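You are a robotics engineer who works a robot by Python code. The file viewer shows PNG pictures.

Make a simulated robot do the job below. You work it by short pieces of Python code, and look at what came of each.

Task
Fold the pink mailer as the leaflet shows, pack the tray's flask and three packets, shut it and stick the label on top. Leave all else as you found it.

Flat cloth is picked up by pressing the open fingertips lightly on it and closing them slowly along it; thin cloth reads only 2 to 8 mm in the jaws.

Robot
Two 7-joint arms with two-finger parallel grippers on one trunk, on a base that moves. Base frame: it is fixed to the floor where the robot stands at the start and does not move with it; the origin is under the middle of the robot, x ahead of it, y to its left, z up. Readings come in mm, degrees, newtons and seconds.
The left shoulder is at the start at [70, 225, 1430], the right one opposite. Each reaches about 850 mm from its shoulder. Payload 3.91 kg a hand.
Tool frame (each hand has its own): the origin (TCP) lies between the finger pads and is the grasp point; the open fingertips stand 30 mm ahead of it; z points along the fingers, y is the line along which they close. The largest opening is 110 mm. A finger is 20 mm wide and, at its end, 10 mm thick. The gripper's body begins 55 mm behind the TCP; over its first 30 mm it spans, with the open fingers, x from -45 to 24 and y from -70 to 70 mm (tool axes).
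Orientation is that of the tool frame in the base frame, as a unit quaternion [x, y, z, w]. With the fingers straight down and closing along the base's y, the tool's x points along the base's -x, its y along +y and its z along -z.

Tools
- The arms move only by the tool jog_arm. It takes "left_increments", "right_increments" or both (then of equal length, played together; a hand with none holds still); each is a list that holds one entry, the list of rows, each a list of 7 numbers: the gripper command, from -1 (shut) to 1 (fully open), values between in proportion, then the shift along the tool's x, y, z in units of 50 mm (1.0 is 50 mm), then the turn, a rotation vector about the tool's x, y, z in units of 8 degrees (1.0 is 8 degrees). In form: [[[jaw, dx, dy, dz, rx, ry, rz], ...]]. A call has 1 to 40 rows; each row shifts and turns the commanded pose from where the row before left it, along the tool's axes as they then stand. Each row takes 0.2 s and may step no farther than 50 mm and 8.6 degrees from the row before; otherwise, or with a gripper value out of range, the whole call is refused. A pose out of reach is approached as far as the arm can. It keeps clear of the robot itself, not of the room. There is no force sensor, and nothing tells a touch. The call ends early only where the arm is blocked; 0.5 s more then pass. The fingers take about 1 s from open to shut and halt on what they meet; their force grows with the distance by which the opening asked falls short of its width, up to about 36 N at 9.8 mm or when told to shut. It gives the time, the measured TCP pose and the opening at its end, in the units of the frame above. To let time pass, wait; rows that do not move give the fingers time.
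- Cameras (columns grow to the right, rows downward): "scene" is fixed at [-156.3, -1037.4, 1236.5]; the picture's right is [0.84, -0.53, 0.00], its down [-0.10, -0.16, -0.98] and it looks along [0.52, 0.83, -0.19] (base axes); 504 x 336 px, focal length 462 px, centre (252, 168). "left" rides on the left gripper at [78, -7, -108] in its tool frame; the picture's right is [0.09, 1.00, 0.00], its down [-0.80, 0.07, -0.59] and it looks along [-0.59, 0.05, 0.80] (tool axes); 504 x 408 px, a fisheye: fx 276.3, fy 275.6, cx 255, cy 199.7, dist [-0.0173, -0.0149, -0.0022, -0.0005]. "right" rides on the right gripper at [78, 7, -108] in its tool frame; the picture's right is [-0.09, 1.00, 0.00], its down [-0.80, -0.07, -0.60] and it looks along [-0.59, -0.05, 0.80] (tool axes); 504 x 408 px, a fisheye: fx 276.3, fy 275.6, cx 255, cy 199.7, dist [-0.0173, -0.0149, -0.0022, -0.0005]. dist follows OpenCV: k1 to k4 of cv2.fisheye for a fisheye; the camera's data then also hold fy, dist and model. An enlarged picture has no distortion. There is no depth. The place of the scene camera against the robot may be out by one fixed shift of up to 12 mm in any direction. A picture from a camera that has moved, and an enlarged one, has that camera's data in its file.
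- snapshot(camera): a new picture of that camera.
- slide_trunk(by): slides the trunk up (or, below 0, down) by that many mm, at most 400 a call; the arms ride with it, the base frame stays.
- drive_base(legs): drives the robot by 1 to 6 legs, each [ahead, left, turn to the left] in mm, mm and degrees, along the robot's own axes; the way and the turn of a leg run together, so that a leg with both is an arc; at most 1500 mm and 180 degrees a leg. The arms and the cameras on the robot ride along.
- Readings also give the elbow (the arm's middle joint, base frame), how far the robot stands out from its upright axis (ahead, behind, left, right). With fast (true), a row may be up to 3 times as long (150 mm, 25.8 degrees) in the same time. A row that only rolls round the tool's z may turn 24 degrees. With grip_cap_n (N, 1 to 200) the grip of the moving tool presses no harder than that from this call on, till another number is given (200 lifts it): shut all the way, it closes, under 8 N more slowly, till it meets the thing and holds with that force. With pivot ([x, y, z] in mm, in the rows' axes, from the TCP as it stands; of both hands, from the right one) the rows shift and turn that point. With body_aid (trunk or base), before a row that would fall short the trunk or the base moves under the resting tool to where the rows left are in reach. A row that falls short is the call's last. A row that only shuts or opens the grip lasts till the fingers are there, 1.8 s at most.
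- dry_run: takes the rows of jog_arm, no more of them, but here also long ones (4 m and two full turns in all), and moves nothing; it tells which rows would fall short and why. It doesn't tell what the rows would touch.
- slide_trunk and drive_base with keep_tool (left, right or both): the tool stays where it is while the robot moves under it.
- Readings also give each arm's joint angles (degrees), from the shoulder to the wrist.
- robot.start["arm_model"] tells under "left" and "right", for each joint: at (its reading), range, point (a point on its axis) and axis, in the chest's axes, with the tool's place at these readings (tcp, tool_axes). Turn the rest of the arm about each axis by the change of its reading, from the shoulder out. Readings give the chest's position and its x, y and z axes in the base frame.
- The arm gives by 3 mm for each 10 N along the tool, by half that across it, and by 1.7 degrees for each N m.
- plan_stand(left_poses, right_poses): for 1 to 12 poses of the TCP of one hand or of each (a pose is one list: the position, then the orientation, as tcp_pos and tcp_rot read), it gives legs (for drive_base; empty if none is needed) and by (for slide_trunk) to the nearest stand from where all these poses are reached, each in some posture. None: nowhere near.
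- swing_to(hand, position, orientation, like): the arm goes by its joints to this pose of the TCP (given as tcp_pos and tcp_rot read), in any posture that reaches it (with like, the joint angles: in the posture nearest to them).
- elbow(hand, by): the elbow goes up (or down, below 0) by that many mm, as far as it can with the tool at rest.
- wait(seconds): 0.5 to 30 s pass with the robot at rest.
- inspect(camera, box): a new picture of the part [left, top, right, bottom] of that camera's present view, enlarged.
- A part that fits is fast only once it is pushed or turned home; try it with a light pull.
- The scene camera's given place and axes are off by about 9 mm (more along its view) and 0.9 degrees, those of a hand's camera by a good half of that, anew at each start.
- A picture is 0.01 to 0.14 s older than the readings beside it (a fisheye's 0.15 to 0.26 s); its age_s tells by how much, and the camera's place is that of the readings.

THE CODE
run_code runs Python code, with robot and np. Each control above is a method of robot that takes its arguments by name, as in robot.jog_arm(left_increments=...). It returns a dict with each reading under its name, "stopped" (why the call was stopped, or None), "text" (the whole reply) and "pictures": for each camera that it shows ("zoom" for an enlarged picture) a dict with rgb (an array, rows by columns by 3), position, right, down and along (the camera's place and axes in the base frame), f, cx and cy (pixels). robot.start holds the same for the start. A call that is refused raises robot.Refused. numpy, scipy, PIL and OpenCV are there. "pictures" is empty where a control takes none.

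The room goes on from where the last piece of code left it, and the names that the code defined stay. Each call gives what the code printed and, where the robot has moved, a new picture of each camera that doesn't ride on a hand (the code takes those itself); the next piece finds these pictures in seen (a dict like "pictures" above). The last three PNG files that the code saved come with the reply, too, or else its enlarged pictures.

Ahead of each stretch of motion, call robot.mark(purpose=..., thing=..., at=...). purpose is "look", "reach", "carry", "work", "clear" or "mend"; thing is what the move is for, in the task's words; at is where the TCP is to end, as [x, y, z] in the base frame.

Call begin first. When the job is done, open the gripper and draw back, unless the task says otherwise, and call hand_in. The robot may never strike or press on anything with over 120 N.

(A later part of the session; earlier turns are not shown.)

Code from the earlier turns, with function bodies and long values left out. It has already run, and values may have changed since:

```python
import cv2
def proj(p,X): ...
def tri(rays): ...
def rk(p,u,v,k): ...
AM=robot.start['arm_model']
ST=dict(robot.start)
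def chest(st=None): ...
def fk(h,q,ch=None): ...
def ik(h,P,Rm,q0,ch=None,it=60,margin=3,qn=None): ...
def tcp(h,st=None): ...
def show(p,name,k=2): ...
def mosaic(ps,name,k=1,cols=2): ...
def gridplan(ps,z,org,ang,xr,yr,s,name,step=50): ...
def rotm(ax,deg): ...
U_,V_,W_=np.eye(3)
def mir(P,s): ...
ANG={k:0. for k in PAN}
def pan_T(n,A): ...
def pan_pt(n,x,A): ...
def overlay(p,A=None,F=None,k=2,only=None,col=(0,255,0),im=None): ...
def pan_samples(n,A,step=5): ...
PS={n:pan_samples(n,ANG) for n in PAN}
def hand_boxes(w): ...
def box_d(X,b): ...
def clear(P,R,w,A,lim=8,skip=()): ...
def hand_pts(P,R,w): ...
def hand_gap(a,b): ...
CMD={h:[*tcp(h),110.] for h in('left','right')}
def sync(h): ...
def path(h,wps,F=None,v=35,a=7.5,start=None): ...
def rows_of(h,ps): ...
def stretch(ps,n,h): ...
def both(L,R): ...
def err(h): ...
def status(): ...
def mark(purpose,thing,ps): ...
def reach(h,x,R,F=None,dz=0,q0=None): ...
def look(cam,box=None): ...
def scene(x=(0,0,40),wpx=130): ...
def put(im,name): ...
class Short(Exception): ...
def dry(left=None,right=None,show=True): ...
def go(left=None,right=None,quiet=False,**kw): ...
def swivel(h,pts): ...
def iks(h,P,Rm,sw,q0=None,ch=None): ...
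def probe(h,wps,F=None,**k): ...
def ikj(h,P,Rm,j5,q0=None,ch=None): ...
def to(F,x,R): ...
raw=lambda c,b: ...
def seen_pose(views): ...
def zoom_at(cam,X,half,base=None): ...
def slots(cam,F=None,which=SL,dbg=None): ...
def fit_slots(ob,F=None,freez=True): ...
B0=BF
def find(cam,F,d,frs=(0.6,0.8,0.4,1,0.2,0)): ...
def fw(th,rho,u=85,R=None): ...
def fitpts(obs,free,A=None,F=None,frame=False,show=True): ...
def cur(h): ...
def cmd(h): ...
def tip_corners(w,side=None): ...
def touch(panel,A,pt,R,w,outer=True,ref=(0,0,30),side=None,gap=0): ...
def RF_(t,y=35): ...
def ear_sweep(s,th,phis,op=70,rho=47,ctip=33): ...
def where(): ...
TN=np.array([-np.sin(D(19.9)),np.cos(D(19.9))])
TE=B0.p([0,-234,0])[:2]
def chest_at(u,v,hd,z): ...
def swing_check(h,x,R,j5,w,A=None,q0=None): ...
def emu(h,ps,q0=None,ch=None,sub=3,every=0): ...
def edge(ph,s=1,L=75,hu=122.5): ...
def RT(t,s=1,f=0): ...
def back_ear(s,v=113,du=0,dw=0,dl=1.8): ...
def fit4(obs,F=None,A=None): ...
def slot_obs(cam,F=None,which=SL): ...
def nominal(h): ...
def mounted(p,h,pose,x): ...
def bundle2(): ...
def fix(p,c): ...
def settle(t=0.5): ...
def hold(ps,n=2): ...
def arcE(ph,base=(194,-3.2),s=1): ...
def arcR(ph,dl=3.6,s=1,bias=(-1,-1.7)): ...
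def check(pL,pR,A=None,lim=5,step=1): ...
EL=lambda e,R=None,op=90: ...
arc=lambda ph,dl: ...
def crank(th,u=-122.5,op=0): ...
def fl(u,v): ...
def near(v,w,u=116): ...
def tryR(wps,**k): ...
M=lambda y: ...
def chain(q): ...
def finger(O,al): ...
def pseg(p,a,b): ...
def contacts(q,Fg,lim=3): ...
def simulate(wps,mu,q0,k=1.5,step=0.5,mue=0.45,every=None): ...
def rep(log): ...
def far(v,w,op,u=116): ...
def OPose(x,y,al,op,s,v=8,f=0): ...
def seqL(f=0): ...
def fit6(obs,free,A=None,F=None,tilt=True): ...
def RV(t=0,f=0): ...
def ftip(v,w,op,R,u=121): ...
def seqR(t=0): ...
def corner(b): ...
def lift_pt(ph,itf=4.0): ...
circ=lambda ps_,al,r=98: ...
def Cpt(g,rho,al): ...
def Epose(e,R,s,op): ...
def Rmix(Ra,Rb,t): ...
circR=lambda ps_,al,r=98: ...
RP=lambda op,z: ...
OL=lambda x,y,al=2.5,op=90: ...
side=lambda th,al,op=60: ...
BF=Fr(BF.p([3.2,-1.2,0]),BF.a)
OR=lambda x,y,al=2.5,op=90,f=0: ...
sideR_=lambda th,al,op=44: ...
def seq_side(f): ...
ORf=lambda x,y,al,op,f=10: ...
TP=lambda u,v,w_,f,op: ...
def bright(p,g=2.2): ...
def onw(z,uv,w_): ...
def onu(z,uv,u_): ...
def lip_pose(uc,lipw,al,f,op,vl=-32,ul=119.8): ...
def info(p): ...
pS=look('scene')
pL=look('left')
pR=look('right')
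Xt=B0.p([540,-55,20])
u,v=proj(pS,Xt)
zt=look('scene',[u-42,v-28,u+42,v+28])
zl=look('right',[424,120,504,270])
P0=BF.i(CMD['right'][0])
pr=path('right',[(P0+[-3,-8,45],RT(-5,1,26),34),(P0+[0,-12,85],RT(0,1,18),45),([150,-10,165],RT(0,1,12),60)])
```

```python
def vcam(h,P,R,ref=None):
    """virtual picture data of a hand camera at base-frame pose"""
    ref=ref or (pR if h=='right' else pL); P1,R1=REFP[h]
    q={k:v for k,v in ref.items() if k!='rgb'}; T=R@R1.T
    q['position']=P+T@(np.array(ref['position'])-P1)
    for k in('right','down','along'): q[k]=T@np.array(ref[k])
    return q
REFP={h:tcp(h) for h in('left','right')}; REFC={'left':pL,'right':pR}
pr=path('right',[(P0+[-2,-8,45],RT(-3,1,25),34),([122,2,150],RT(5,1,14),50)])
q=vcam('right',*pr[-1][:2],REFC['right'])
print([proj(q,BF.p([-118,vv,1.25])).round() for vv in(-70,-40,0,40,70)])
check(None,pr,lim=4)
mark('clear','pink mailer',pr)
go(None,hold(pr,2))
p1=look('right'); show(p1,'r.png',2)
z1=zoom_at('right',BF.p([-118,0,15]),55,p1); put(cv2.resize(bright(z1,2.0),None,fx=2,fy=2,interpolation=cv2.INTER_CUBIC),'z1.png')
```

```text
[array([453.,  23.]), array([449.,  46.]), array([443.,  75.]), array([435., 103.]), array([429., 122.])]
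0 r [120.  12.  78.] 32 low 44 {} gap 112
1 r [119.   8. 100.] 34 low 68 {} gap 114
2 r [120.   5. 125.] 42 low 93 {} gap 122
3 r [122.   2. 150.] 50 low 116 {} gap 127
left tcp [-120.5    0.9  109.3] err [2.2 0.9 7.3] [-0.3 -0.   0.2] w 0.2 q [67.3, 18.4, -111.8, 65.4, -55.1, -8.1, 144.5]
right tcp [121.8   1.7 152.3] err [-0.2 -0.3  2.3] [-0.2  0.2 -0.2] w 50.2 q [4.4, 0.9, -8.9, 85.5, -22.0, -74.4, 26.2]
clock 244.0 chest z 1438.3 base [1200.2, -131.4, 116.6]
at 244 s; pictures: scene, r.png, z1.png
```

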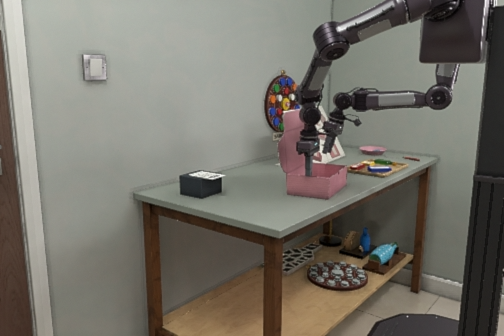

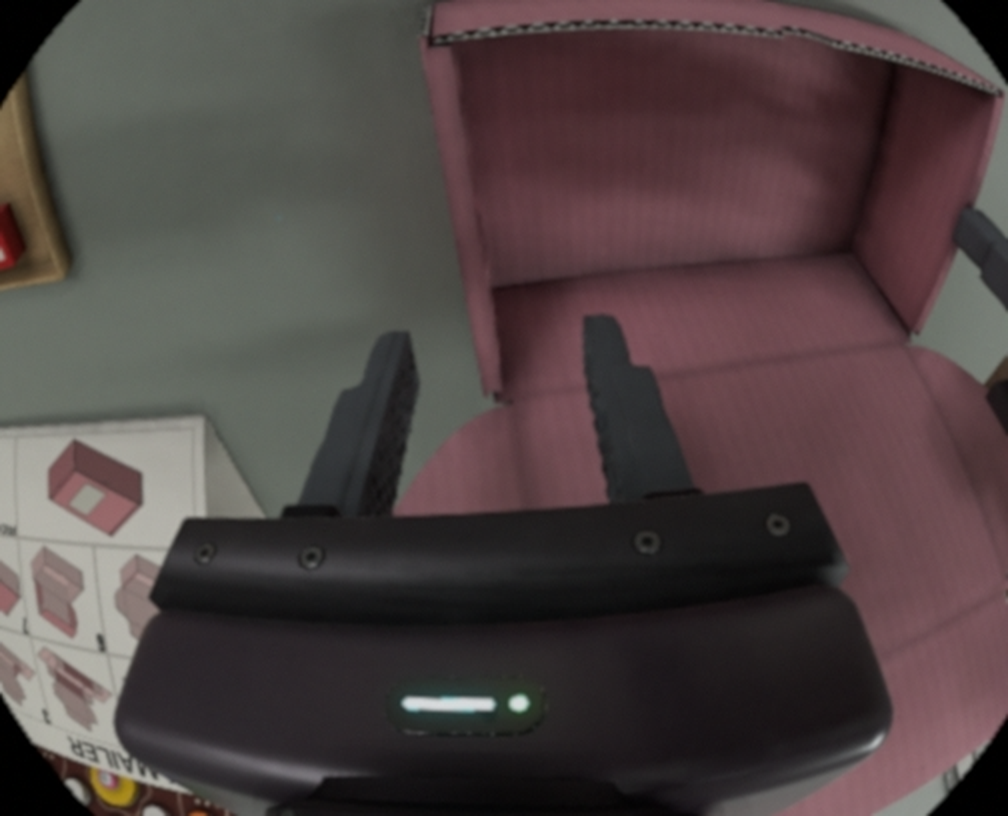

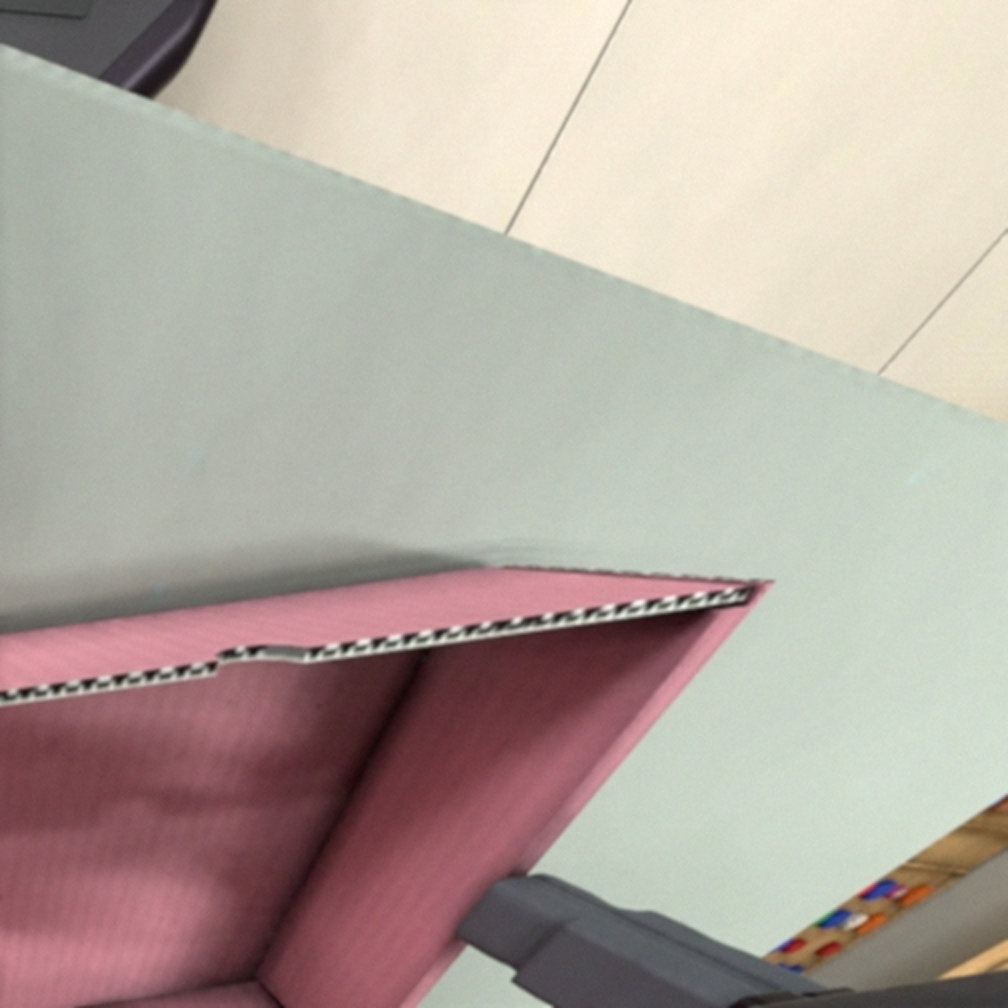

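```python
def zc(cam,X,half):
    """zoom whose centre is really on X (fisheye boxes map unevenly)"""
    base=look(cam); u,v=proj(base,X); Wd,Hh=(504,336) if cam=='scene' else (504,408)
    b=np.array([u-half,v-half,u+half,v+half]); b=np.clip(b,0,[Wd,Hh,Wd,Hh]).round()
    return look(cam,b)
def avg(cam,X,half,n=6):
    zs=[zc(cam,X,half) for i in range(1)]
    return zs[0]
a1=zc('right',BF.p([-118,-38,3]),18); a2=zc('right',BF.p([-118,38,3]),18)
b1=zc('left',BF.p([118,-38,3]),18); b2=zc('left',BF.p([118,38,3]),18)
mosaic([bright(x,3.0) for x in(a1,a2,b1,b2)],'m.png',1,2)
for x,X in((a1,[-118,-38,1.25]),(a2,[-118,38,1.25]),(b1,[118,-38,1.25]),(b2,[118,38,1.25])): print(proj(x,BF.p(X)).round(),x['rgb'].shape)
```

```text
[202. 282.] (504, 504, 3)
[213. 264.] (504, 504, 3)
[305. 279.] (504, 504, 3)
[287. 259.] (504, 504, 3)
at 244 s; pictures: m.png
```

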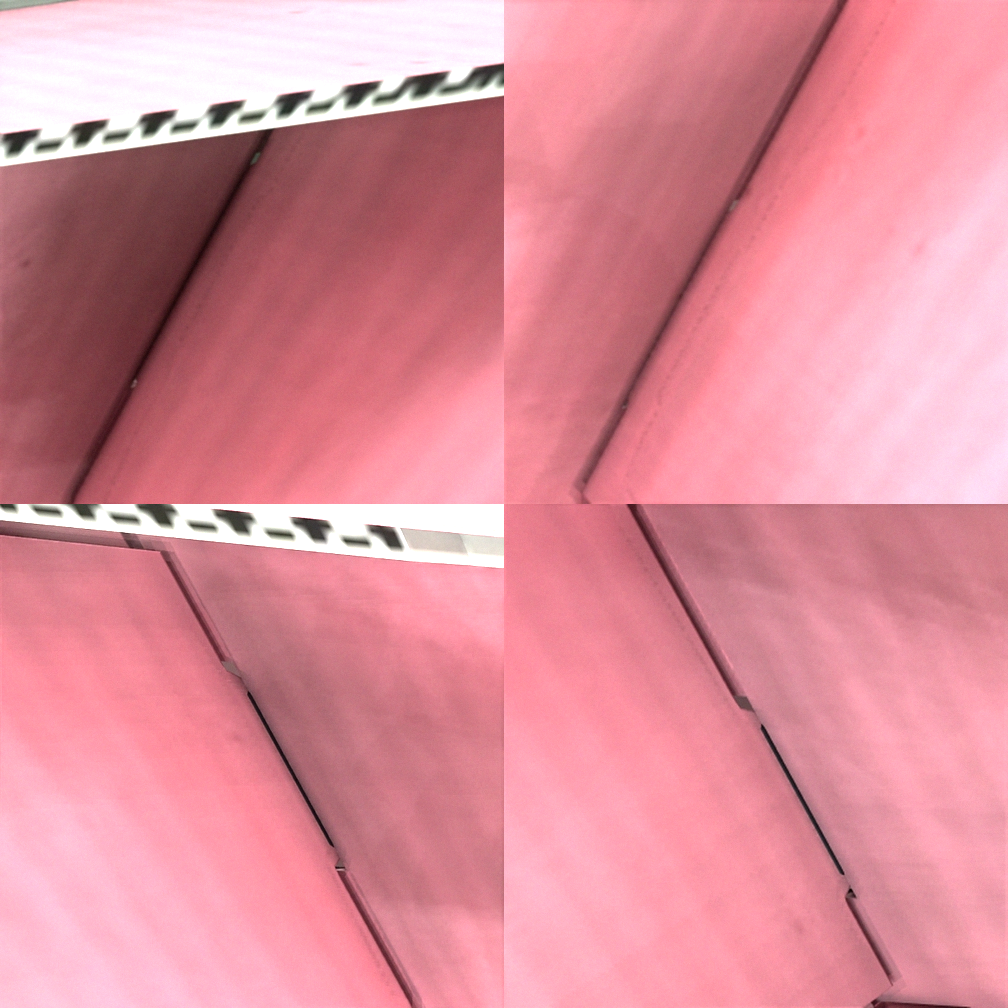

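```python
PL0=BF.i(CMD['left'][0]); print(PL0)
pl=path('left',[(PL0+[0,0,10],RT(0,-1),0,10),(PL0+[0,0,35],RT(0,-1),0,25)])
mark('clear','pink mailer',pl)
go(hold(pl,3),None)
a1=zc('right',BF.p([-118,-38,3]),18); a2=zc('right',BF.p([-118,38,3]),18)
a3=zc('right',BF.p([-118,45,78]),30); a4=zc('left',BF.p([-120,-40,78]),60)
mosaic([bright(a1,3),bright(a2,3),bright(a3,1.8),bright(a4,1.8)],'m.png',1,2)
```

```text
[-1.22700000e+02 -1.41513997e-14  1.02000000e+02]
left tcp [-122.5    0.7  136.9] err [ 0.2  0.7 -0.1] [-0.3 -0.   0.1] w 0.2 q [70.9, 21.4, -111.2, 72.3, -58.0, -8.7, 147.5]
right tcp [121.2   2.9 151.4] err [-0.8  0.9  1.4] [-0.3  0.1 -0.2] w 50.2 q [4.1, 1.0, -8.9, 86.0, -22.0, -74.6, 26.2]
clock 245.9 chest z 1438.0 base [1200.2, -131.5, 116.6]
at 246 s; pictures: scene, m.png
```

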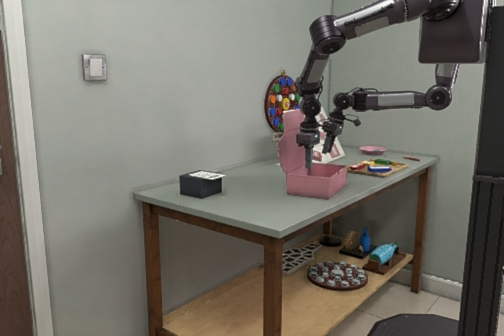

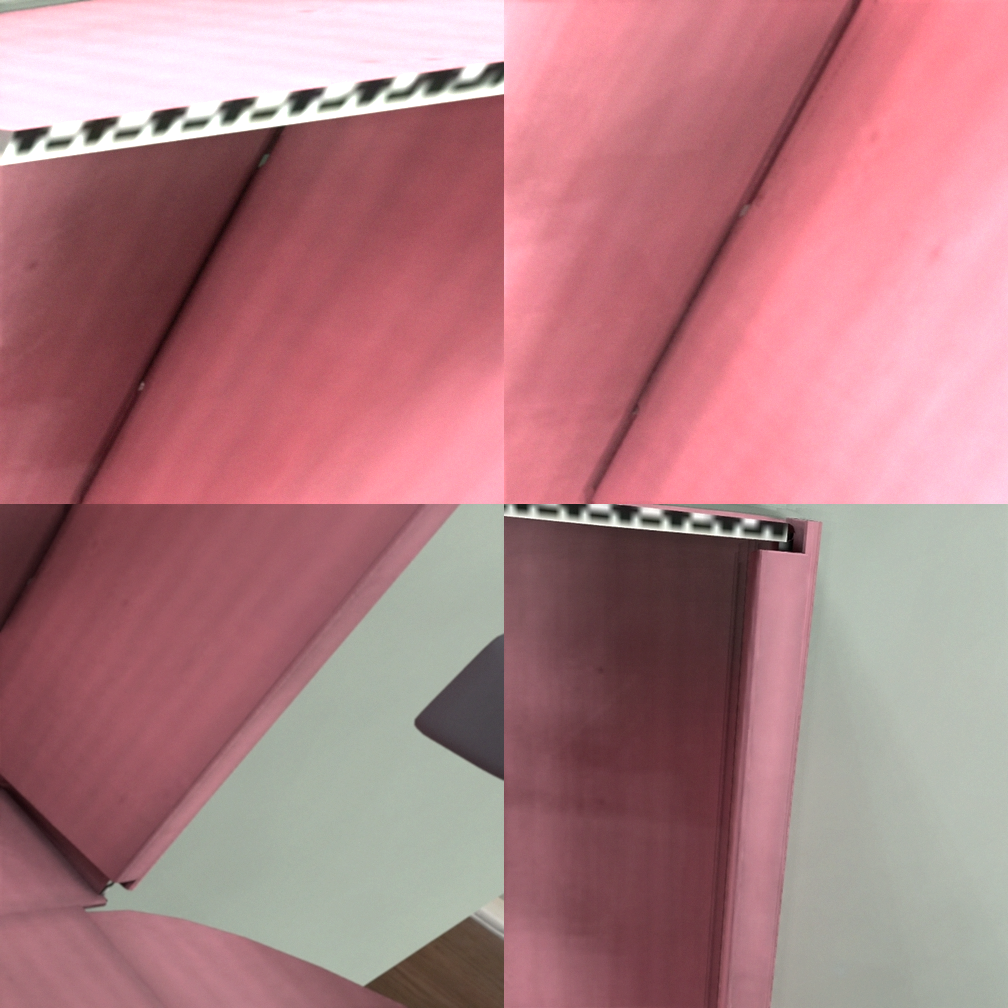

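```python
pL=look('left'); pR=look('right'); zs=scene((0,40,150),150)
put(overlay(pL),'l.png'); put(overlay(pR),'r.png'); put(overlay(zs),'s.png')
print(AM['left']['range'],AM['right']['range'])
```

```text
[[-66.0, 170.0], [-23.0, 147.0], [-147.0, 147.0], [2.0, 144.0], [-84.0, 84.0], [-115.0, 115.0], [-172.0, 172.0]] [[-66.0, 170.0], [-23.0, 147.0], [-147.0, 147.0], [2.0, 144.0], [-84.0, 84.0], [-115.0, 115.0], [-172.0, 172.0]]
at 246 s; pictures: l.png, r.png, s.png
```

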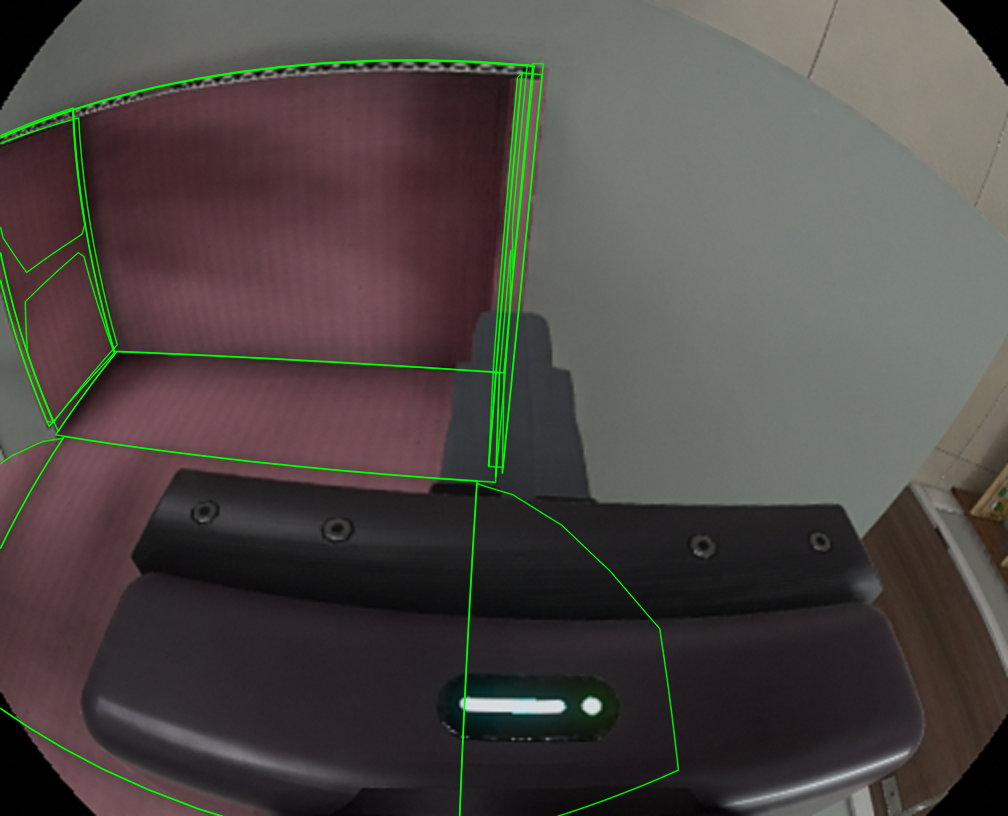

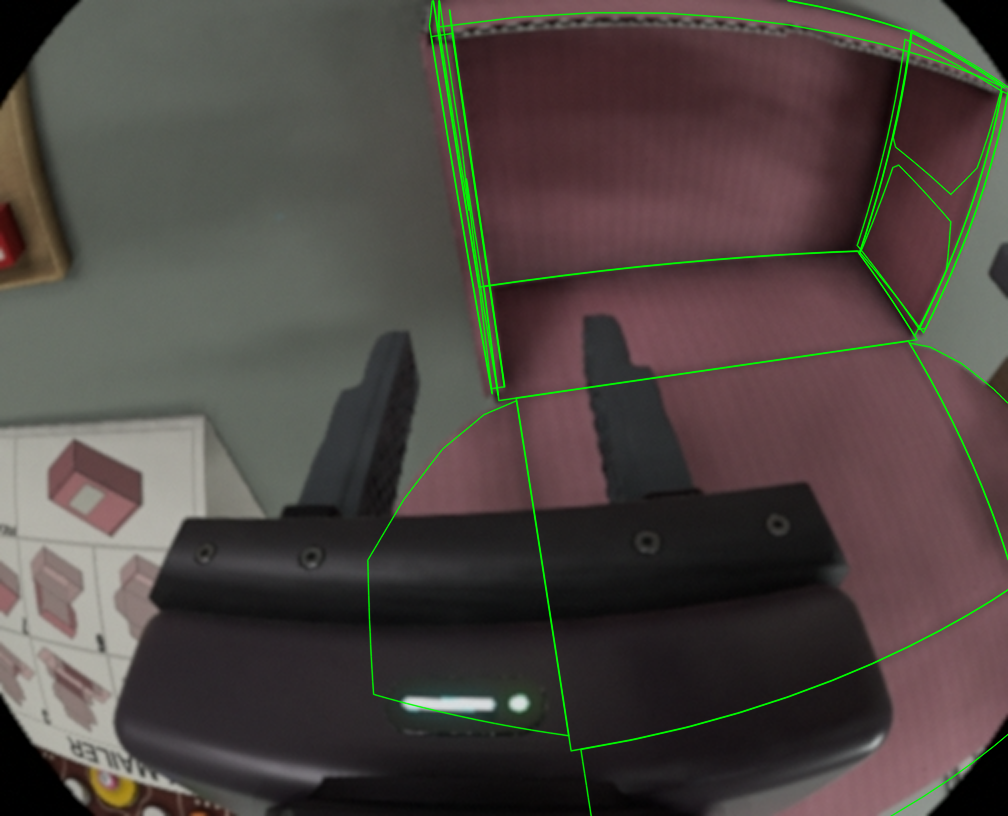

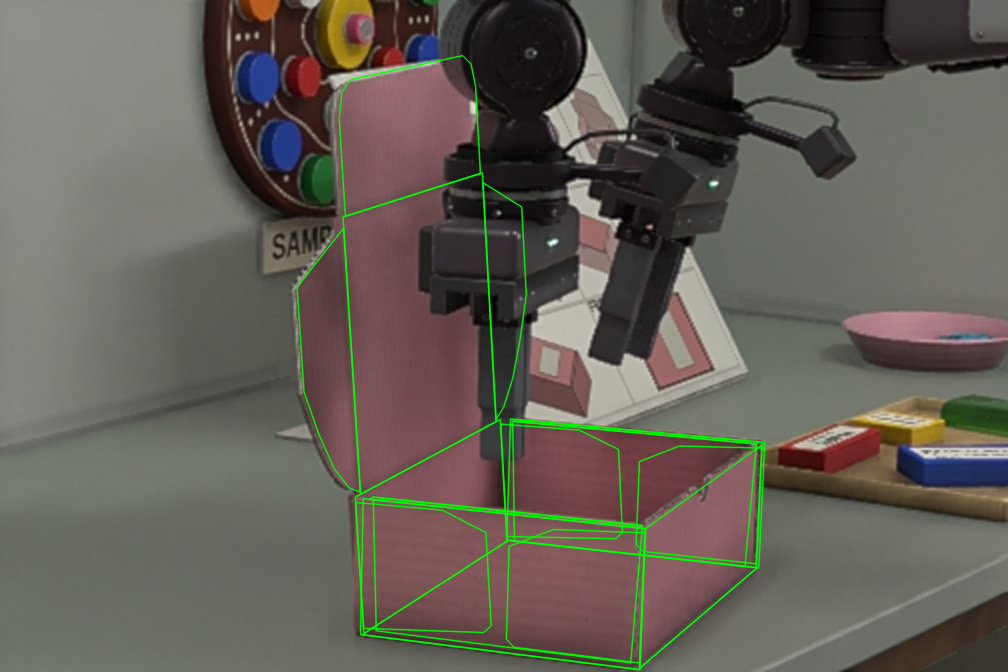

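```python
def LA(phi,dl=0,dr=None,th=0,back=85):
    A=dict(ANG); A.update(back=back,lid=phi+90-back,dustL=dl,dustR=dl if dr is None else dr,tuck=th); return A
def dust_pose(sd,A,s,d,al,top=True):
    n='dustR' if sd>0 else 'dustL'; Rp,t=pan_T(n,A); a=np.radians(al)
    es=np.array([0,1.,0]); ed=np.array([sd,0,0.])
    z=-(np.cos(a)*es+np.sin(a)*ed); x=(np.sin(a)*es-np.cos(a)*ed)*(1 if top else -1)
    R=Rp@np.stack([x,np.cross(z,x),z],1)
    return pan_pt(n,[sd*(114.5+d),156.5+s],A),R
def dust_seq(sd,s,d,al,top,phiE=45,dE=100,n1=14,n2=7):
    As=[LA(-5,x) for x in np.linspace(0,dE,n1+1)]+[LA(x,dE) for x in np.linspace(-5,phiE,n2+1)[1:]]
    return As,[(*BF.pose(*dust_pose(sd,A,s,d,al,top)),2) for A in As]
rng=np.random.default_rng(0)
def postures(h,P,R,n=60,ch=None):
    lo,hi=np.array(AM[h]['range']).T; out=[]
    for i in range(n):
        q,e=ik(h,P,R,lo+(hi-lo)*rng.random(7),ch,it=80)
        if e<0.5 and all(np.abs(q-o).max()>25 for o in out): out.append(q)
    return out
for top in(True,False):
    As,ps=dust_seq(-1,108,68,50,top)
    print('top',top,BF.i(ps[0][0]).round(),BF.i(ps[-1][0]).round())
    for q in postures('left',*ps[0][:2]):
        qs=emu('left',ps,q); e=np.linalg.norm(fk('left',qs[-1])[0]-ps[-1][0])
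        print(' ',q.round(),'->',qs[14].round(),'->',qs[-1].round(),round(e,1))
```

```text
top True [-182.   95.  185.] [-103.  -38.  106.]
  [  59.   29.  -86.   34.  -56.   44. -167.] -> [  24.   26.  -74.   91.   41.  -67. -130.] -> [   7.  -20.  -16.   18.   65.   57. -135.] 0.1
  [  68.   34. -115.   49.  -20.   52. -133.] -> [ 42.  33. -90.  94.   7. -73. -86.] -> [  39.  -11. -146.   38.  -50. -102.   29.] 3.7
  [ 54.  -4.  61.  24.  66. -85.   2.] -> [ 89. -22. 146.  91.  35. -44.  26.] -> [  39.  -14.  146.   41.   84. -114.  -69.] 33.4
  [ 40. -13.  56.  50.  10. -99.  55.] -> [ 89. -22. 146.  91.  35. -44.  26.] -> [  39.  -14.  146.   41.   84. -114.  -69.] 33.4
  [ 44.   9.  48.  16. -70. -76. 129.] -> [-10. -22. -15.  91.  43. -28. 157.] -> [ -9. -21.   5.  48.   6.  59. 171.] 0.0
  [ 41. -10.  65.  45. -35. -98.  93.] -> [-10. -22. -15.  91.  42. -28. 157.] -> [ -9. -21.   5.  48.   6.  59. 171.] 0.0
  [  73.   32. -136.   50.   12.   53. -107.] -> [ 52.  32. -97.  94. -17. -72. -58.] -> [  39.  -11. -146.   38.  -50. -102.   29.] 3.7
top False [-182.   95.  185.] [-103.  -38.  106.]
  [ 59.  28. -86.  34. -57.  44.  13.] -> [ 24.  26. -74.  91.  42. -67.  49.] -> [  7. -20. -16.  18.  65.  57.  45.] 0.1
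  [  69.   34. -117.   50.  -16.   52.   50.] -> [ 43.  33. -91.  94.   4. -73.  98.] -> [  45.   -6. -146.   51.  -13. -103.  172.] 8.5
  [ 43.   7.  51.  19. -69. -79. -53.] -> [-10. -22. -15.  91.  43. -28. -23.] -> [ -6. -19.  -7.  44.  30.  58.  12.] 0.0
  [  46.   -9.   51.   40.   48.  -96. -159.] -> [  89.  -22.  146.   91.   35.  -44. -154.] -> [  51.  -17.  146.   63.   23. -103. -172.] 52.6
  [  74.   31. -139.   50.   16.   52.   76.] -> [ 53.  31. -98.  94. -20. -72. 125.] -> [  45.   -6. -146.   51.  -13. -103.  172.] 8.5
  [ 40. -11.  64.  47. -28. -98. -93.] -> [-10. -22. -15.  91.  42. -28. -23.] -> [ -6. -19.  -7.  44.  30.  58.  12.] 0.0
at 246 s; pictures: none, as the robot has not moved
```

```python
def mincl(P,R,w,A,only):
    m=1e9; who=None
    for n in only:
        X=(pan_pt(n,PS[n],A)-P)@R
        for k,b in hand_boxes(w).items():
            d=box_d(X,b).min()-1.25
            if d<m: m=d; who=n+'/'+k
    return round(float(m),1),who
res=[]
for phi in(42,46):
  for al in(35,40,45,50):
    for s in(95,105,115):
      for d in(66,74):
        A=LA(phi,92); P,R=dust_pose(-1,A,s,d,al)
        c1=mincl(P,R,2.5,A,['front','sideL','stripL','innerL'])
        c2=min(mincl(P,R,2.5,LA(phi,92,th=t),['tuck']) for t in range(30,116,12))
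        a=np.radians(al); tip=(s-30*np.cos(a),d-30*np.sin(a))
        res.append((min(c1[0],c2[0]),phi,al,s,d,c1,c2,np.round(tip)))
res.sort(key=lambda r:-r[0])
for r in res[:14]: print(r)
```

```text
(9.3, 42, 50, 105, 74, (11.9, 'front/bulge'), (9.3, 'tuck/fin+1'), array([86., 51.]))
(8.7, 42, 45, 105, 74, (15.0, 'front/bulge'), (8.7, 'tuck/fin+1'), array([84., 53.]))
(7.9, 42, 40, 105, 74, (12.7, 'stripL/tip-1'), (7.9, 'tuck/fin+1'), array([82., 55.]))
(7.2, 42, 45, 95, 74, (7.2, 'front/body'), (15.2, 'tuck/fin+1'), array([74., 53.]))
(7.2, 46, 45, 105, 74, (7.2, 'sideL/fin-1'), (8.7, 'tuck/fin+1'), array([84., 53.]))
(6.9, 42, 35, 105, 74, (10.3, 'stripL/tip-1'), (6.9, 'tuck/fin+1'), array([80., 57.]))
(5.9, 46, 40, 105, 74, (5.9, 'stripL/tip-1'), (7.9, 'tuck/fin+1'), array([82., 55.]))
(5.3, 42, 40, 95, 74, (5.3, 'stripL/tip-1'), (13.0, 'tuck/body'), array([72., 55.]))
(5.1, 42, 50, 95, 74, (5.1, 'front/body'), (16.5, 'tuck/fin+1'), array([76., 51.]))
(5.0, 42, 40, 95, 66, (5.0, 'sideL/bulge'), (5.0, 'tuck/body'), array([72., 47.]))
(4.6, 42, 50, 105, 66, (6.0, 'front/bulge'), (4.6, 'tuck/fin+1'), array([86., 43.]))
(4.6, 46, 50, 105, 66, (4.7, 'sideL/bulge'), (4.6, 'tuck/fin+1'), array([86., 43.]))
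(3.7, 46, 50, 105, 74, (3.7, 'sideL/fin-1'), (9.3, 'tuck/fin+1'), array([86., 51.]))
(3.5, 42, 45, 105, 66, (9.4, 'front/bulge'), (3.5, 'tuck/fin+1'), array([84., 45.]))
at 246 s; pictures: none, as the robot has not moved
```

```python
c0,A0=chest()
def ch_at(du,dv,dz,dh=0):
    x,y,h=ST['robot x, y, heading']; b=np.array([x,y,0.]); Rz=rotm(W_,dh)
    return b+BF.R@np.array([du,dv,dz])+Rz@(c0-b),Rz@A0
def margin(h,qs):
    lo,hi=np.array(AM[h]['range']).T; qs=np.array(qs); m=np.minimum(qs-lo,hi-qs).min(0); return m.round()
AsL,psL=dust_seq(-1,105,73,45,True,44); AsR,psR=dust_seq(1,135,50,0,False,44)
print('R cam dir',BF.R.T@psR[0][1][:,0],BF.R.T@psR[14][1][:,0])
for du,dv,dz in[(0,0,0),(0,0,-100),(0,-60,-100),(50,0,-100),(50,-60,-100),(50,-60,-180),(0,-60,-180)]:
    ch=ch_at(du,dv,dz); print('stand',du,dv,dz)
    q,e=ik('left',*psL[0][:2],[59,29,-86,34,-56,44,-150],ch,it=100); qs=emu('left',psL,q,ch)
    print('  L',round(e,1),q.round(),qs[14].round(),qs[-1].round(),'margin',margin('left',qs),np.linalg.norm(fk('left',qs[-1],ch)[0]-psL[-1][0]).round(1))
    q,e=ik('right',*psR[0][:2],[20,10,-20,70,-10,-70,100],ch,it=100); qs=emu('right',psR,q,ch)
    print('  R',round(e,1),q.round(),qs[14].round(),qs[-1].round(),'margin',margin('right',qs),np.linalg.norm(fk('right',qs[-1],ch)[0]-psR[-1][0]).round(1))
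```

```text
R cam dir [ 1.00000000e+00 -3.31589076e-17  0.00000000e+00] [-0.17364818 -0.98106026  0.08583165]
stand 0 0 0
  L 0.1 [  62.   31.  -91.   40.  -53.   41. -161.] [  29.   31.  -74.   95.   13.  -72. -103.] [  23.   -5. -146.   20.   77.  -73.  -88.] margin [89. 18.  0. 18.  0. 32. 11.] 0.1
  R 0.0 [ 45.   0.  -3.  39. -55. -88. -39.] [  26.   -7.   -8.   68.  -16. -100.   31.] [ -3.  28. -48.  97.  22. -41.  41.] margin [ 63.  16.  99.  37.  29.  15. 128.] 0.0
stand 0 0 -100
  L 0.2 [  65.   43.  -79.   61.  -63.   31. -155.] [ 30.  31. -55. 107. -43. -84. -67.] [  64.    3. -146.   85.  -14. -111.   -9.] margin [96. 26.  1. 30. 21.  4. 17.] 0.0
  R 0.1 [  41.   -9.    9.   62.  -40. -111.  -58.] [  28.   -7.  -12.   80.    2. -114.   17.] [ -6.  29. -41. 115.  23. -55.  32.] margin [ 60.  14. 106.  29.  44.   0. 114.] 0.0
stand 0 -60 -100
  L 0.1 [  75.   25.  -99.   31.  -61.   51. -159.] [ 39.  28. -56.  96. -45. -77. -66.] [  67.    3. -146.   78.  -18. -102.   -6.] margin [94. 26.  1. 29. 23. 13. 13.] 0.0
  R 0.0 [ 62.  -2.   1.  26. -46. -94. -48.] [  41.  -10.   -5.   61.  -12. -108.   27.] [  5.  27. -40. 105.  11. -57.  43.] margin [ 71.  13. 107.  24.  38.   6. 124.] 0.0
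stand 50 0 -100
  L 0.2 [  68.   45.  -83.   57.  -65.   37. -161.] [ 29.  39. -52. 111. -50. -78. -60.] [  65.    9. -146.   88.  -25. -112.    4.] margin [89. 32.  0. 27. 19.  3. 11.] 0.0
  R 0.0 [  40.  -11.    2.   62.  -31. -110.  -60.] [  30.   -9.  -20.   77.   11. -114.   16.] [  7.  29. -60. 111.  36. -60.  35.] margin [ 70.  12.  87.  32.  48.   1. 112.] 0.0
stand 50 -60 -100
  L 0.1 [  77.   26. -109.   26.  -59.   61. -162.] [ 37.  36. -54. 100. -46. -72. -66.] [  68.    8. -146.   81.  -30. -103.    8.] margin [90. 31.  0. 24. 20. 12. 10.] 0.0
  R 0.0 [ 62.  -7.  -1.  25. -43. -93. -46.] [  42.  -13.  -10.   58.   -8. -107.   29.] [ 15.  27. -56. 102.  17. -61.  50.] margin [ 78.  10.  91.  23.  40.   8. 122.] 0.0
stand 50 -60 -180
  L 0.1 [  83.   33.  -98.   36.  -74.   51. -166.] [ 70.  37. -77. 102. -83. -55. -17.] [  78.   16. -141.   99.  -33. -107.    3.] margin [86. 39.  6. 30.  1.  8.  6.] 0.0
  R 0.1 [  59.  -11.    5.   43.  -31. -110.  -58.] [  46.  -14.  -12.   64.   -0. -114.   22.] [ 16.  26. -49. 113.  12. -72.  48.] margin [ 79.   9.  98.  31.  53.   0. 114.] 0.0
stand 0 -60 -180
  L 0.1 [  81.   32.  -89.   42.  -71.   42. -159.] [ 80.  27. -90.  97. -83. -50.  -7.] [  64.   15. -119.   89.  -66. -113.   18.] margin [89. 38. 28. 35.  1.  2. 13.] 0.0
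  R 0.0 [  61.   -7.   11.   41.  -40. -111.  -55.] [  45.  -10.   -9.   67.    0. -114.   17.] [  3.  21. -32. 116.  10. -68.  34.] margin [ 69.  13. 115.  28.  44.   0. 113.] 0.0
at 246 s; pictures: none, as the robot has not moved
```

```python
print('table edge v at u',[(u,round(float(((TE-BF.p([u,0,0])[:2])@TN)/(BF.R[:2,1]@TN)))) for u in(-300,-112,0,112,400)])
def wpB(ps): return [(BF.i(P),BF.R.T@R,w,60) for P,R,w in ps]
for al,phi in((42,42),(42,45),(45,42)):
    AsL,psL=dust_seq(-1,105,74,al,False,phi)
    P,R=dust_pose(-1,AsL[0],105,74,al,False)
    pre=[([-175,-20,190],Rmix(RT(0,-1),R,0.35),20,60),(P-50*R[:,2]+[0,-5,0],R,30,60)]
    print(al,phi,probe('left',pre+wpB(psL[::2]+psL[-1:]),a=15))
    A=LA(phi,92); P,R=dust_pose(-1,A,105,74,al,False)
    print('  ',P.round(),mincl(P,R,2.5,A,['front','sideL','stripL','innerL']),min(mincl(P,R,2.5,LA(phi,92,th=t),['tuck']) for t in range(30,116,12)),hand_pts(P,R,2)[:,2].min().round())
```

```text
table edge v at u [(-300, -95), (-112, -135), (0, -160), (112, -184), (400, -247)]
42 42 ok
   [-112.  -39.  106.] (13.7, 'stripL/tip+1') (6.7, 'tuck/bulge') 8.0
42 45 ok
   [-112.  -41.   99.] (8.6, 'stripL/tip+1') (6.7, 'tuck/bulge') -4.0
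45 42 ok
   [-112.  -39.  106.] (15.2, 'stripL/tip+1') (8.7, 'tuck/fin-1') 2.0
at 246 s; pictures: scene
```

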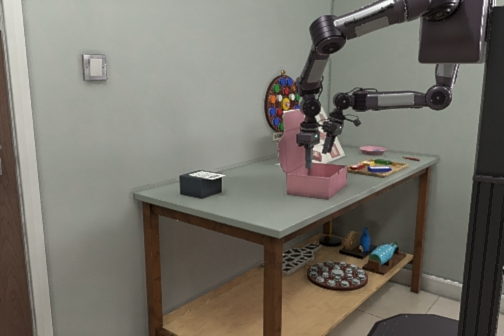

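```python
def ow(p,uv,w,k=2):
    o,d=rk(p,*uv,k); return BF.i(o+d*(BF.o[2]+w-o[2])/d[2]).round(1)
def hgt(p,uvb,uvt,wb,k=2):
    X=BF.p(ow(p,uvb,wb,k)); o,d=rk(p,*uvt,k); t=((X-o)[:2]@d[:2])/(d[:2]@d[:2]); return (o+t*d)[2]-X[2]
print('tray corner',ow(zt,(612,498),-1.25),hgt(zt,(612,498),(612,462),-1.25))
for n,b,t in(('blue',(463,438),(461,398)),('red',(290,412),(288,379)),('yel',(441,365),(441,336))): print(n,ow(zt,b,4),hgt(zt,b,t,4))
print('blue',[ow(zt,x,4+23) for x in[(414,365),(668,362),(705,392),(461,396)]])
print('red',[ow(zt,x,4+20) for x in[(202,370),(305,325),(384,335),(288,377)]])
print('yel',[ow(zt,x,4+19) for x in[(335,314),(395,304),(499,319),(441,334)]])
print('flask',[ow(zt,x,4+17) for x in[(520,298),(690,325),(742,338)]])
```

```text
tray corner [ 324.5 -192.4   -1.2] 13.265404322870268
blue [ 377.3 -127.9    4. ] 15.271599383465968
red [393.9 -59.    4. ] 12.849482500475233
yel [508.9 -92.4   4. ] 11.773427933117318
blue [array([ 392.5, -105.2,   27. ]), array([ 441.7, -190.5,   27. ]), array([ 391.9, -212.3,   27. ]), array([ 344. , -132.7,   27. ])]
red [array([361.5, -32.1,  24. ]), array([465.5, -47.1,  24. ]), array([459.6, -79.4,  24. ]), array([363.3, -64.3,  24. ])]
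yel [array([498.1, -51.5,  23. ]), array([529.7, -68.6,  23. ]), array([ 517.4, -112.4,   23. ]), array([476.7, -98. ,  23. ])]
flask [array([ 575.7, -109.4,   21. ]), array([ 549.6, -181.2,   21. ]), array([ 532.2, -203.9,   21. ])]
at 246 s; pictures: none, as the robot has not moved
```

```python
def RY(y,f=0,t=0): return rotm(W_,y)@RT(t,1,f)
A_=LA(-5); Pd,Rd=dust_pose(-1,A_,105,74,42,False)
pl=path('left',[([-160,-5,175],Rmix(RT(0,-1),Rd,0.2),12),([-215,40,215],Rmix(RT(0,-1),Rd,0.7),26),(Pd-62*Rd[:,2]+[0,-6,0],Rd,34)],a=8)
pr=path('right',[([200,-35,165],RY(-4,10,3),60),([440,-140,150],RY(-15,3),80)],v=32)
print(len(pl),len(pr))
check(pl,pr,lim=12)
dry(pl,pr)
```

```text
13 12
0 l [-135.   -2.  150.] 4 low 119 {} r [146.  -9. 155.] 53 low 120 {} gap 165
1 l [-148.   -3.  162.] 8 low 131 {} r [170. -21. 159.] 56 low 125 {} gap 202
2 l [-160.   -5.  175.] 12 low 142 {} r [194. -32. 164.] 59 low 130 {} gap 240
3 l [-169.    2.  182.] 14 low 148 {} r [218. -43. 164.] 62 low 131 {} gap 279
4 l [-178.   10.  188.] 17 low 154 {} r [243. -54. 162.] 64 low 129 {} gap 318
5 l [-188.   18.  195.] 19 low 160 {} r [268. -65. 161.] 66 low 128 {} gap 359
6 l [-197.   25.  202.] 21 low 167 {} r [292. -75. 159.] 68 low 127 {} gap 401
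7 l [-206.   33.  208.] 24 low 173 {} r [317. -86. 158.] 70 low 125 {} gap 443
8 l [-215.   40.  215.] 26 low 180 {} r [342. -97. 156.] 72 low 124 {} gap 478
9 l [-219.   53.  218.] 28 low 184 {} r [ 366. -108.  155.] 74 low 123 {} gap 510
10 l [-222.   66.  221.] 30 low 188 {} r [ 391. -118.  153.] 76 low 122 {} gap 544
11 l [-226.   80.  225.] 32 low 192 {} r [ 415. -129.  152.] 78 low 121 {} gap 578
12 l [-230.   93.  228.] 34 low 196 {} r [ 440. -140.  150.] 80 low 120 {} gap 613
every row is in reach
at 246 s; pictures: scene
```

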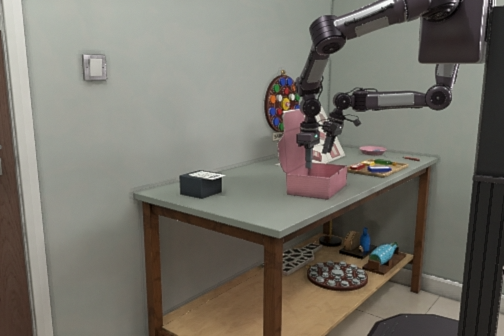

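```python
mark('reach','flask',pr)
go(hold(pl,2),hold(stretch(pr,13,'right'),2))
t1=look('right'); show(t1,'r.png',2)
l1=look('left'); put(overlay(l1),'l.png')
```

```text
left tcp [-230.8   92.2  226.4] err [-0.8 -0.7 -1.4] [ 0.3 -0.  -0. ] w 33.7 q [81.9, 42.2, -125.8, 63.1, -22.4, 47.2, 48.9]
right tcp [ 439.1 -138.6  151.8] err [-0.9  1.4  1.8] [-0.3 -0.2  0.1] w 80.0 q [2.8, 2.6, 43.2, 87.0, -39.5, -87.6, 5.6]
clock 249.8 chest z 1437.9 base [1200.2, -131.4, 116.6]
at 250 s; pictures: scene, r.png, l.png
```

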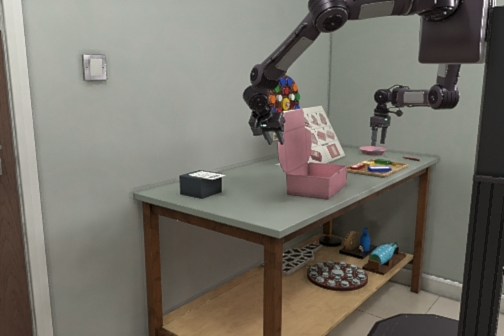

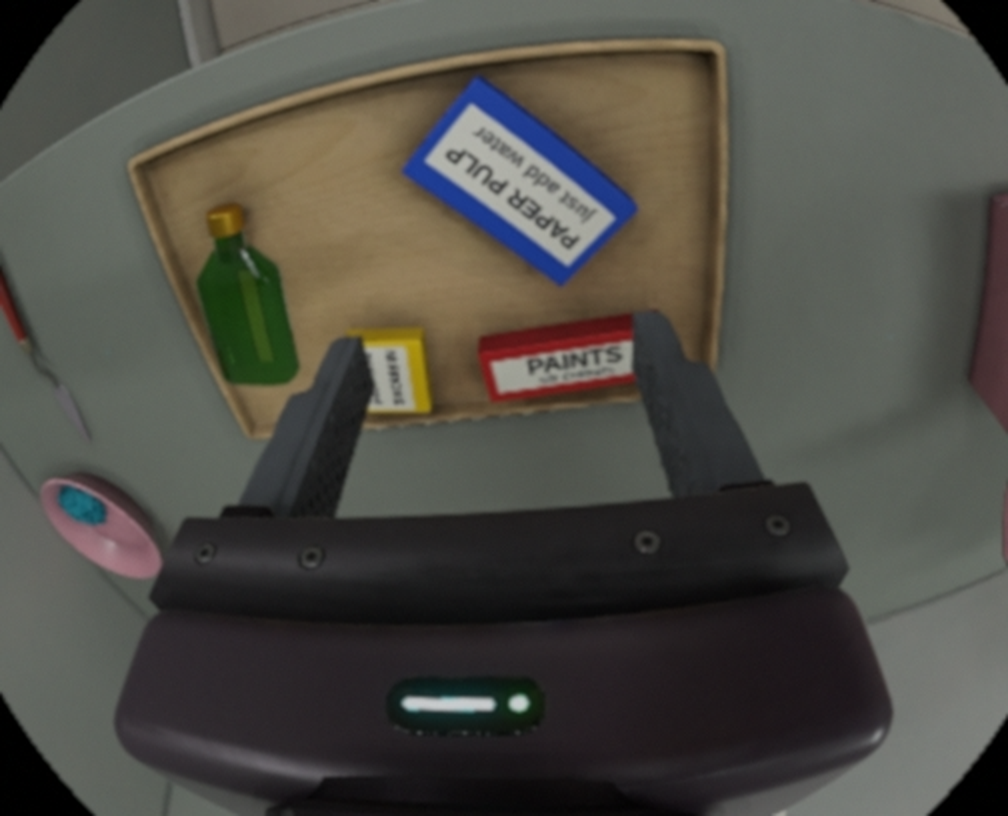

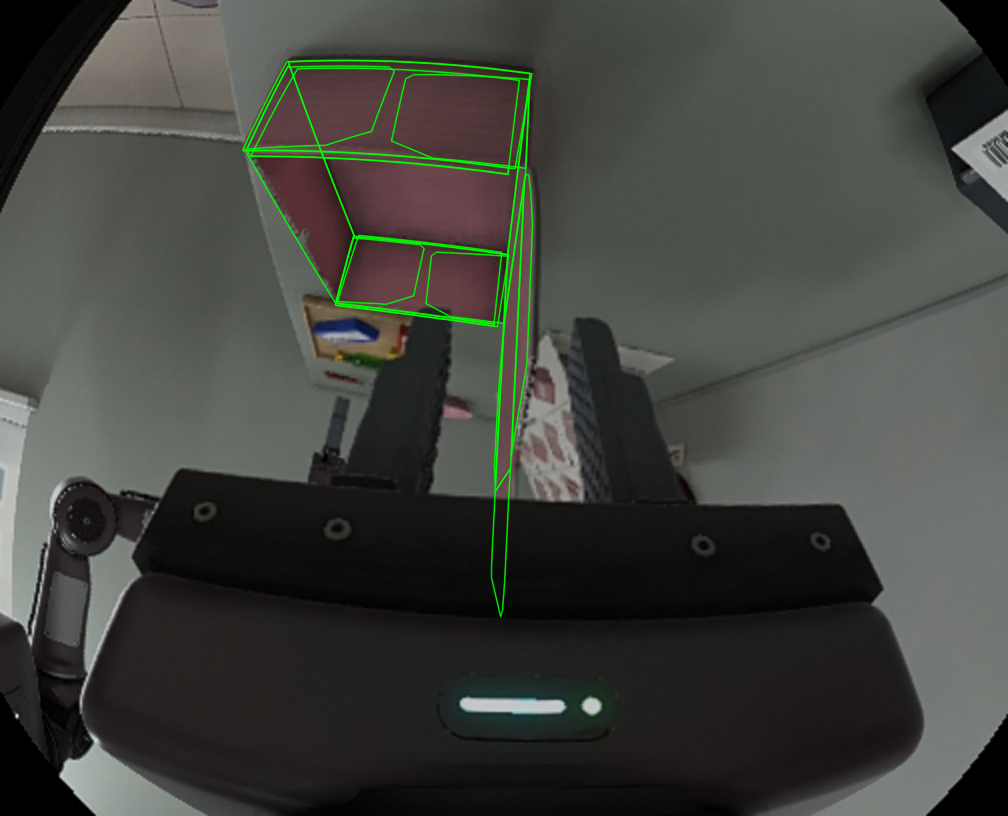

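```python
gridplan([t1],BF.o[2]+18,BF.o,BF.a,(300,660),(-290,10),2.8,'g.png',20)
zf=zc('right',BF.p([565,-145,15]),42); show(zf,'zf.png',2)
zt2=scene((480,-130,15),72); show(zt2,'zt.png',2)
def T2(a,ka,ua,b,kb,ub):
    X,r=tri([rk(a,*ua,ka),rk(b,*ub,kb)]); return BF.i(X).round(1),np.round(r,1)
# blue top corners
for ua,ub in(((461,396),(637,208)),((705,392),(479,76)),((668,362),(403,171)),((414,365),(561,286))): print(T2(zt,2,ua,t1,2,ub))
print('cap',T2(zt,2,(738,338),t1,2,(226,221)))
print('red',T2(zt,2,(384,335),t1,2,(481,352)),T2(zt,2,(305,325),t1,2,(491,401)))
print('yel',T2(zt,2,(441,334),t1,2,(424,340)))
```

```text
(array([ 377.2, -126.8,   19.8]), array([0.5, 0.5]))
(array([ 423.6, -207.9,   20.4]), array([0.3, 0.3]))
(array([ 470.5, -183.3,   21.5]), array([2.7, 2.7]))
(array([423.1, -99.3,  20.6]), array([0.3, 0.3]))
cap (array([ 568.2, -196.7,   13.8]), array([0.6, 0.6]))
red (array([473.9, -76.6,  21. ]), array([0.3, 0.3])) (array([481.1, -43.8,  20.7]), array([0.2, 0.2]))
yel (array([499.9, -93.2,  18.5]), array([0.2, 0.2]))
at 250 s; pictures: g.png, zf.png, zt.png
```

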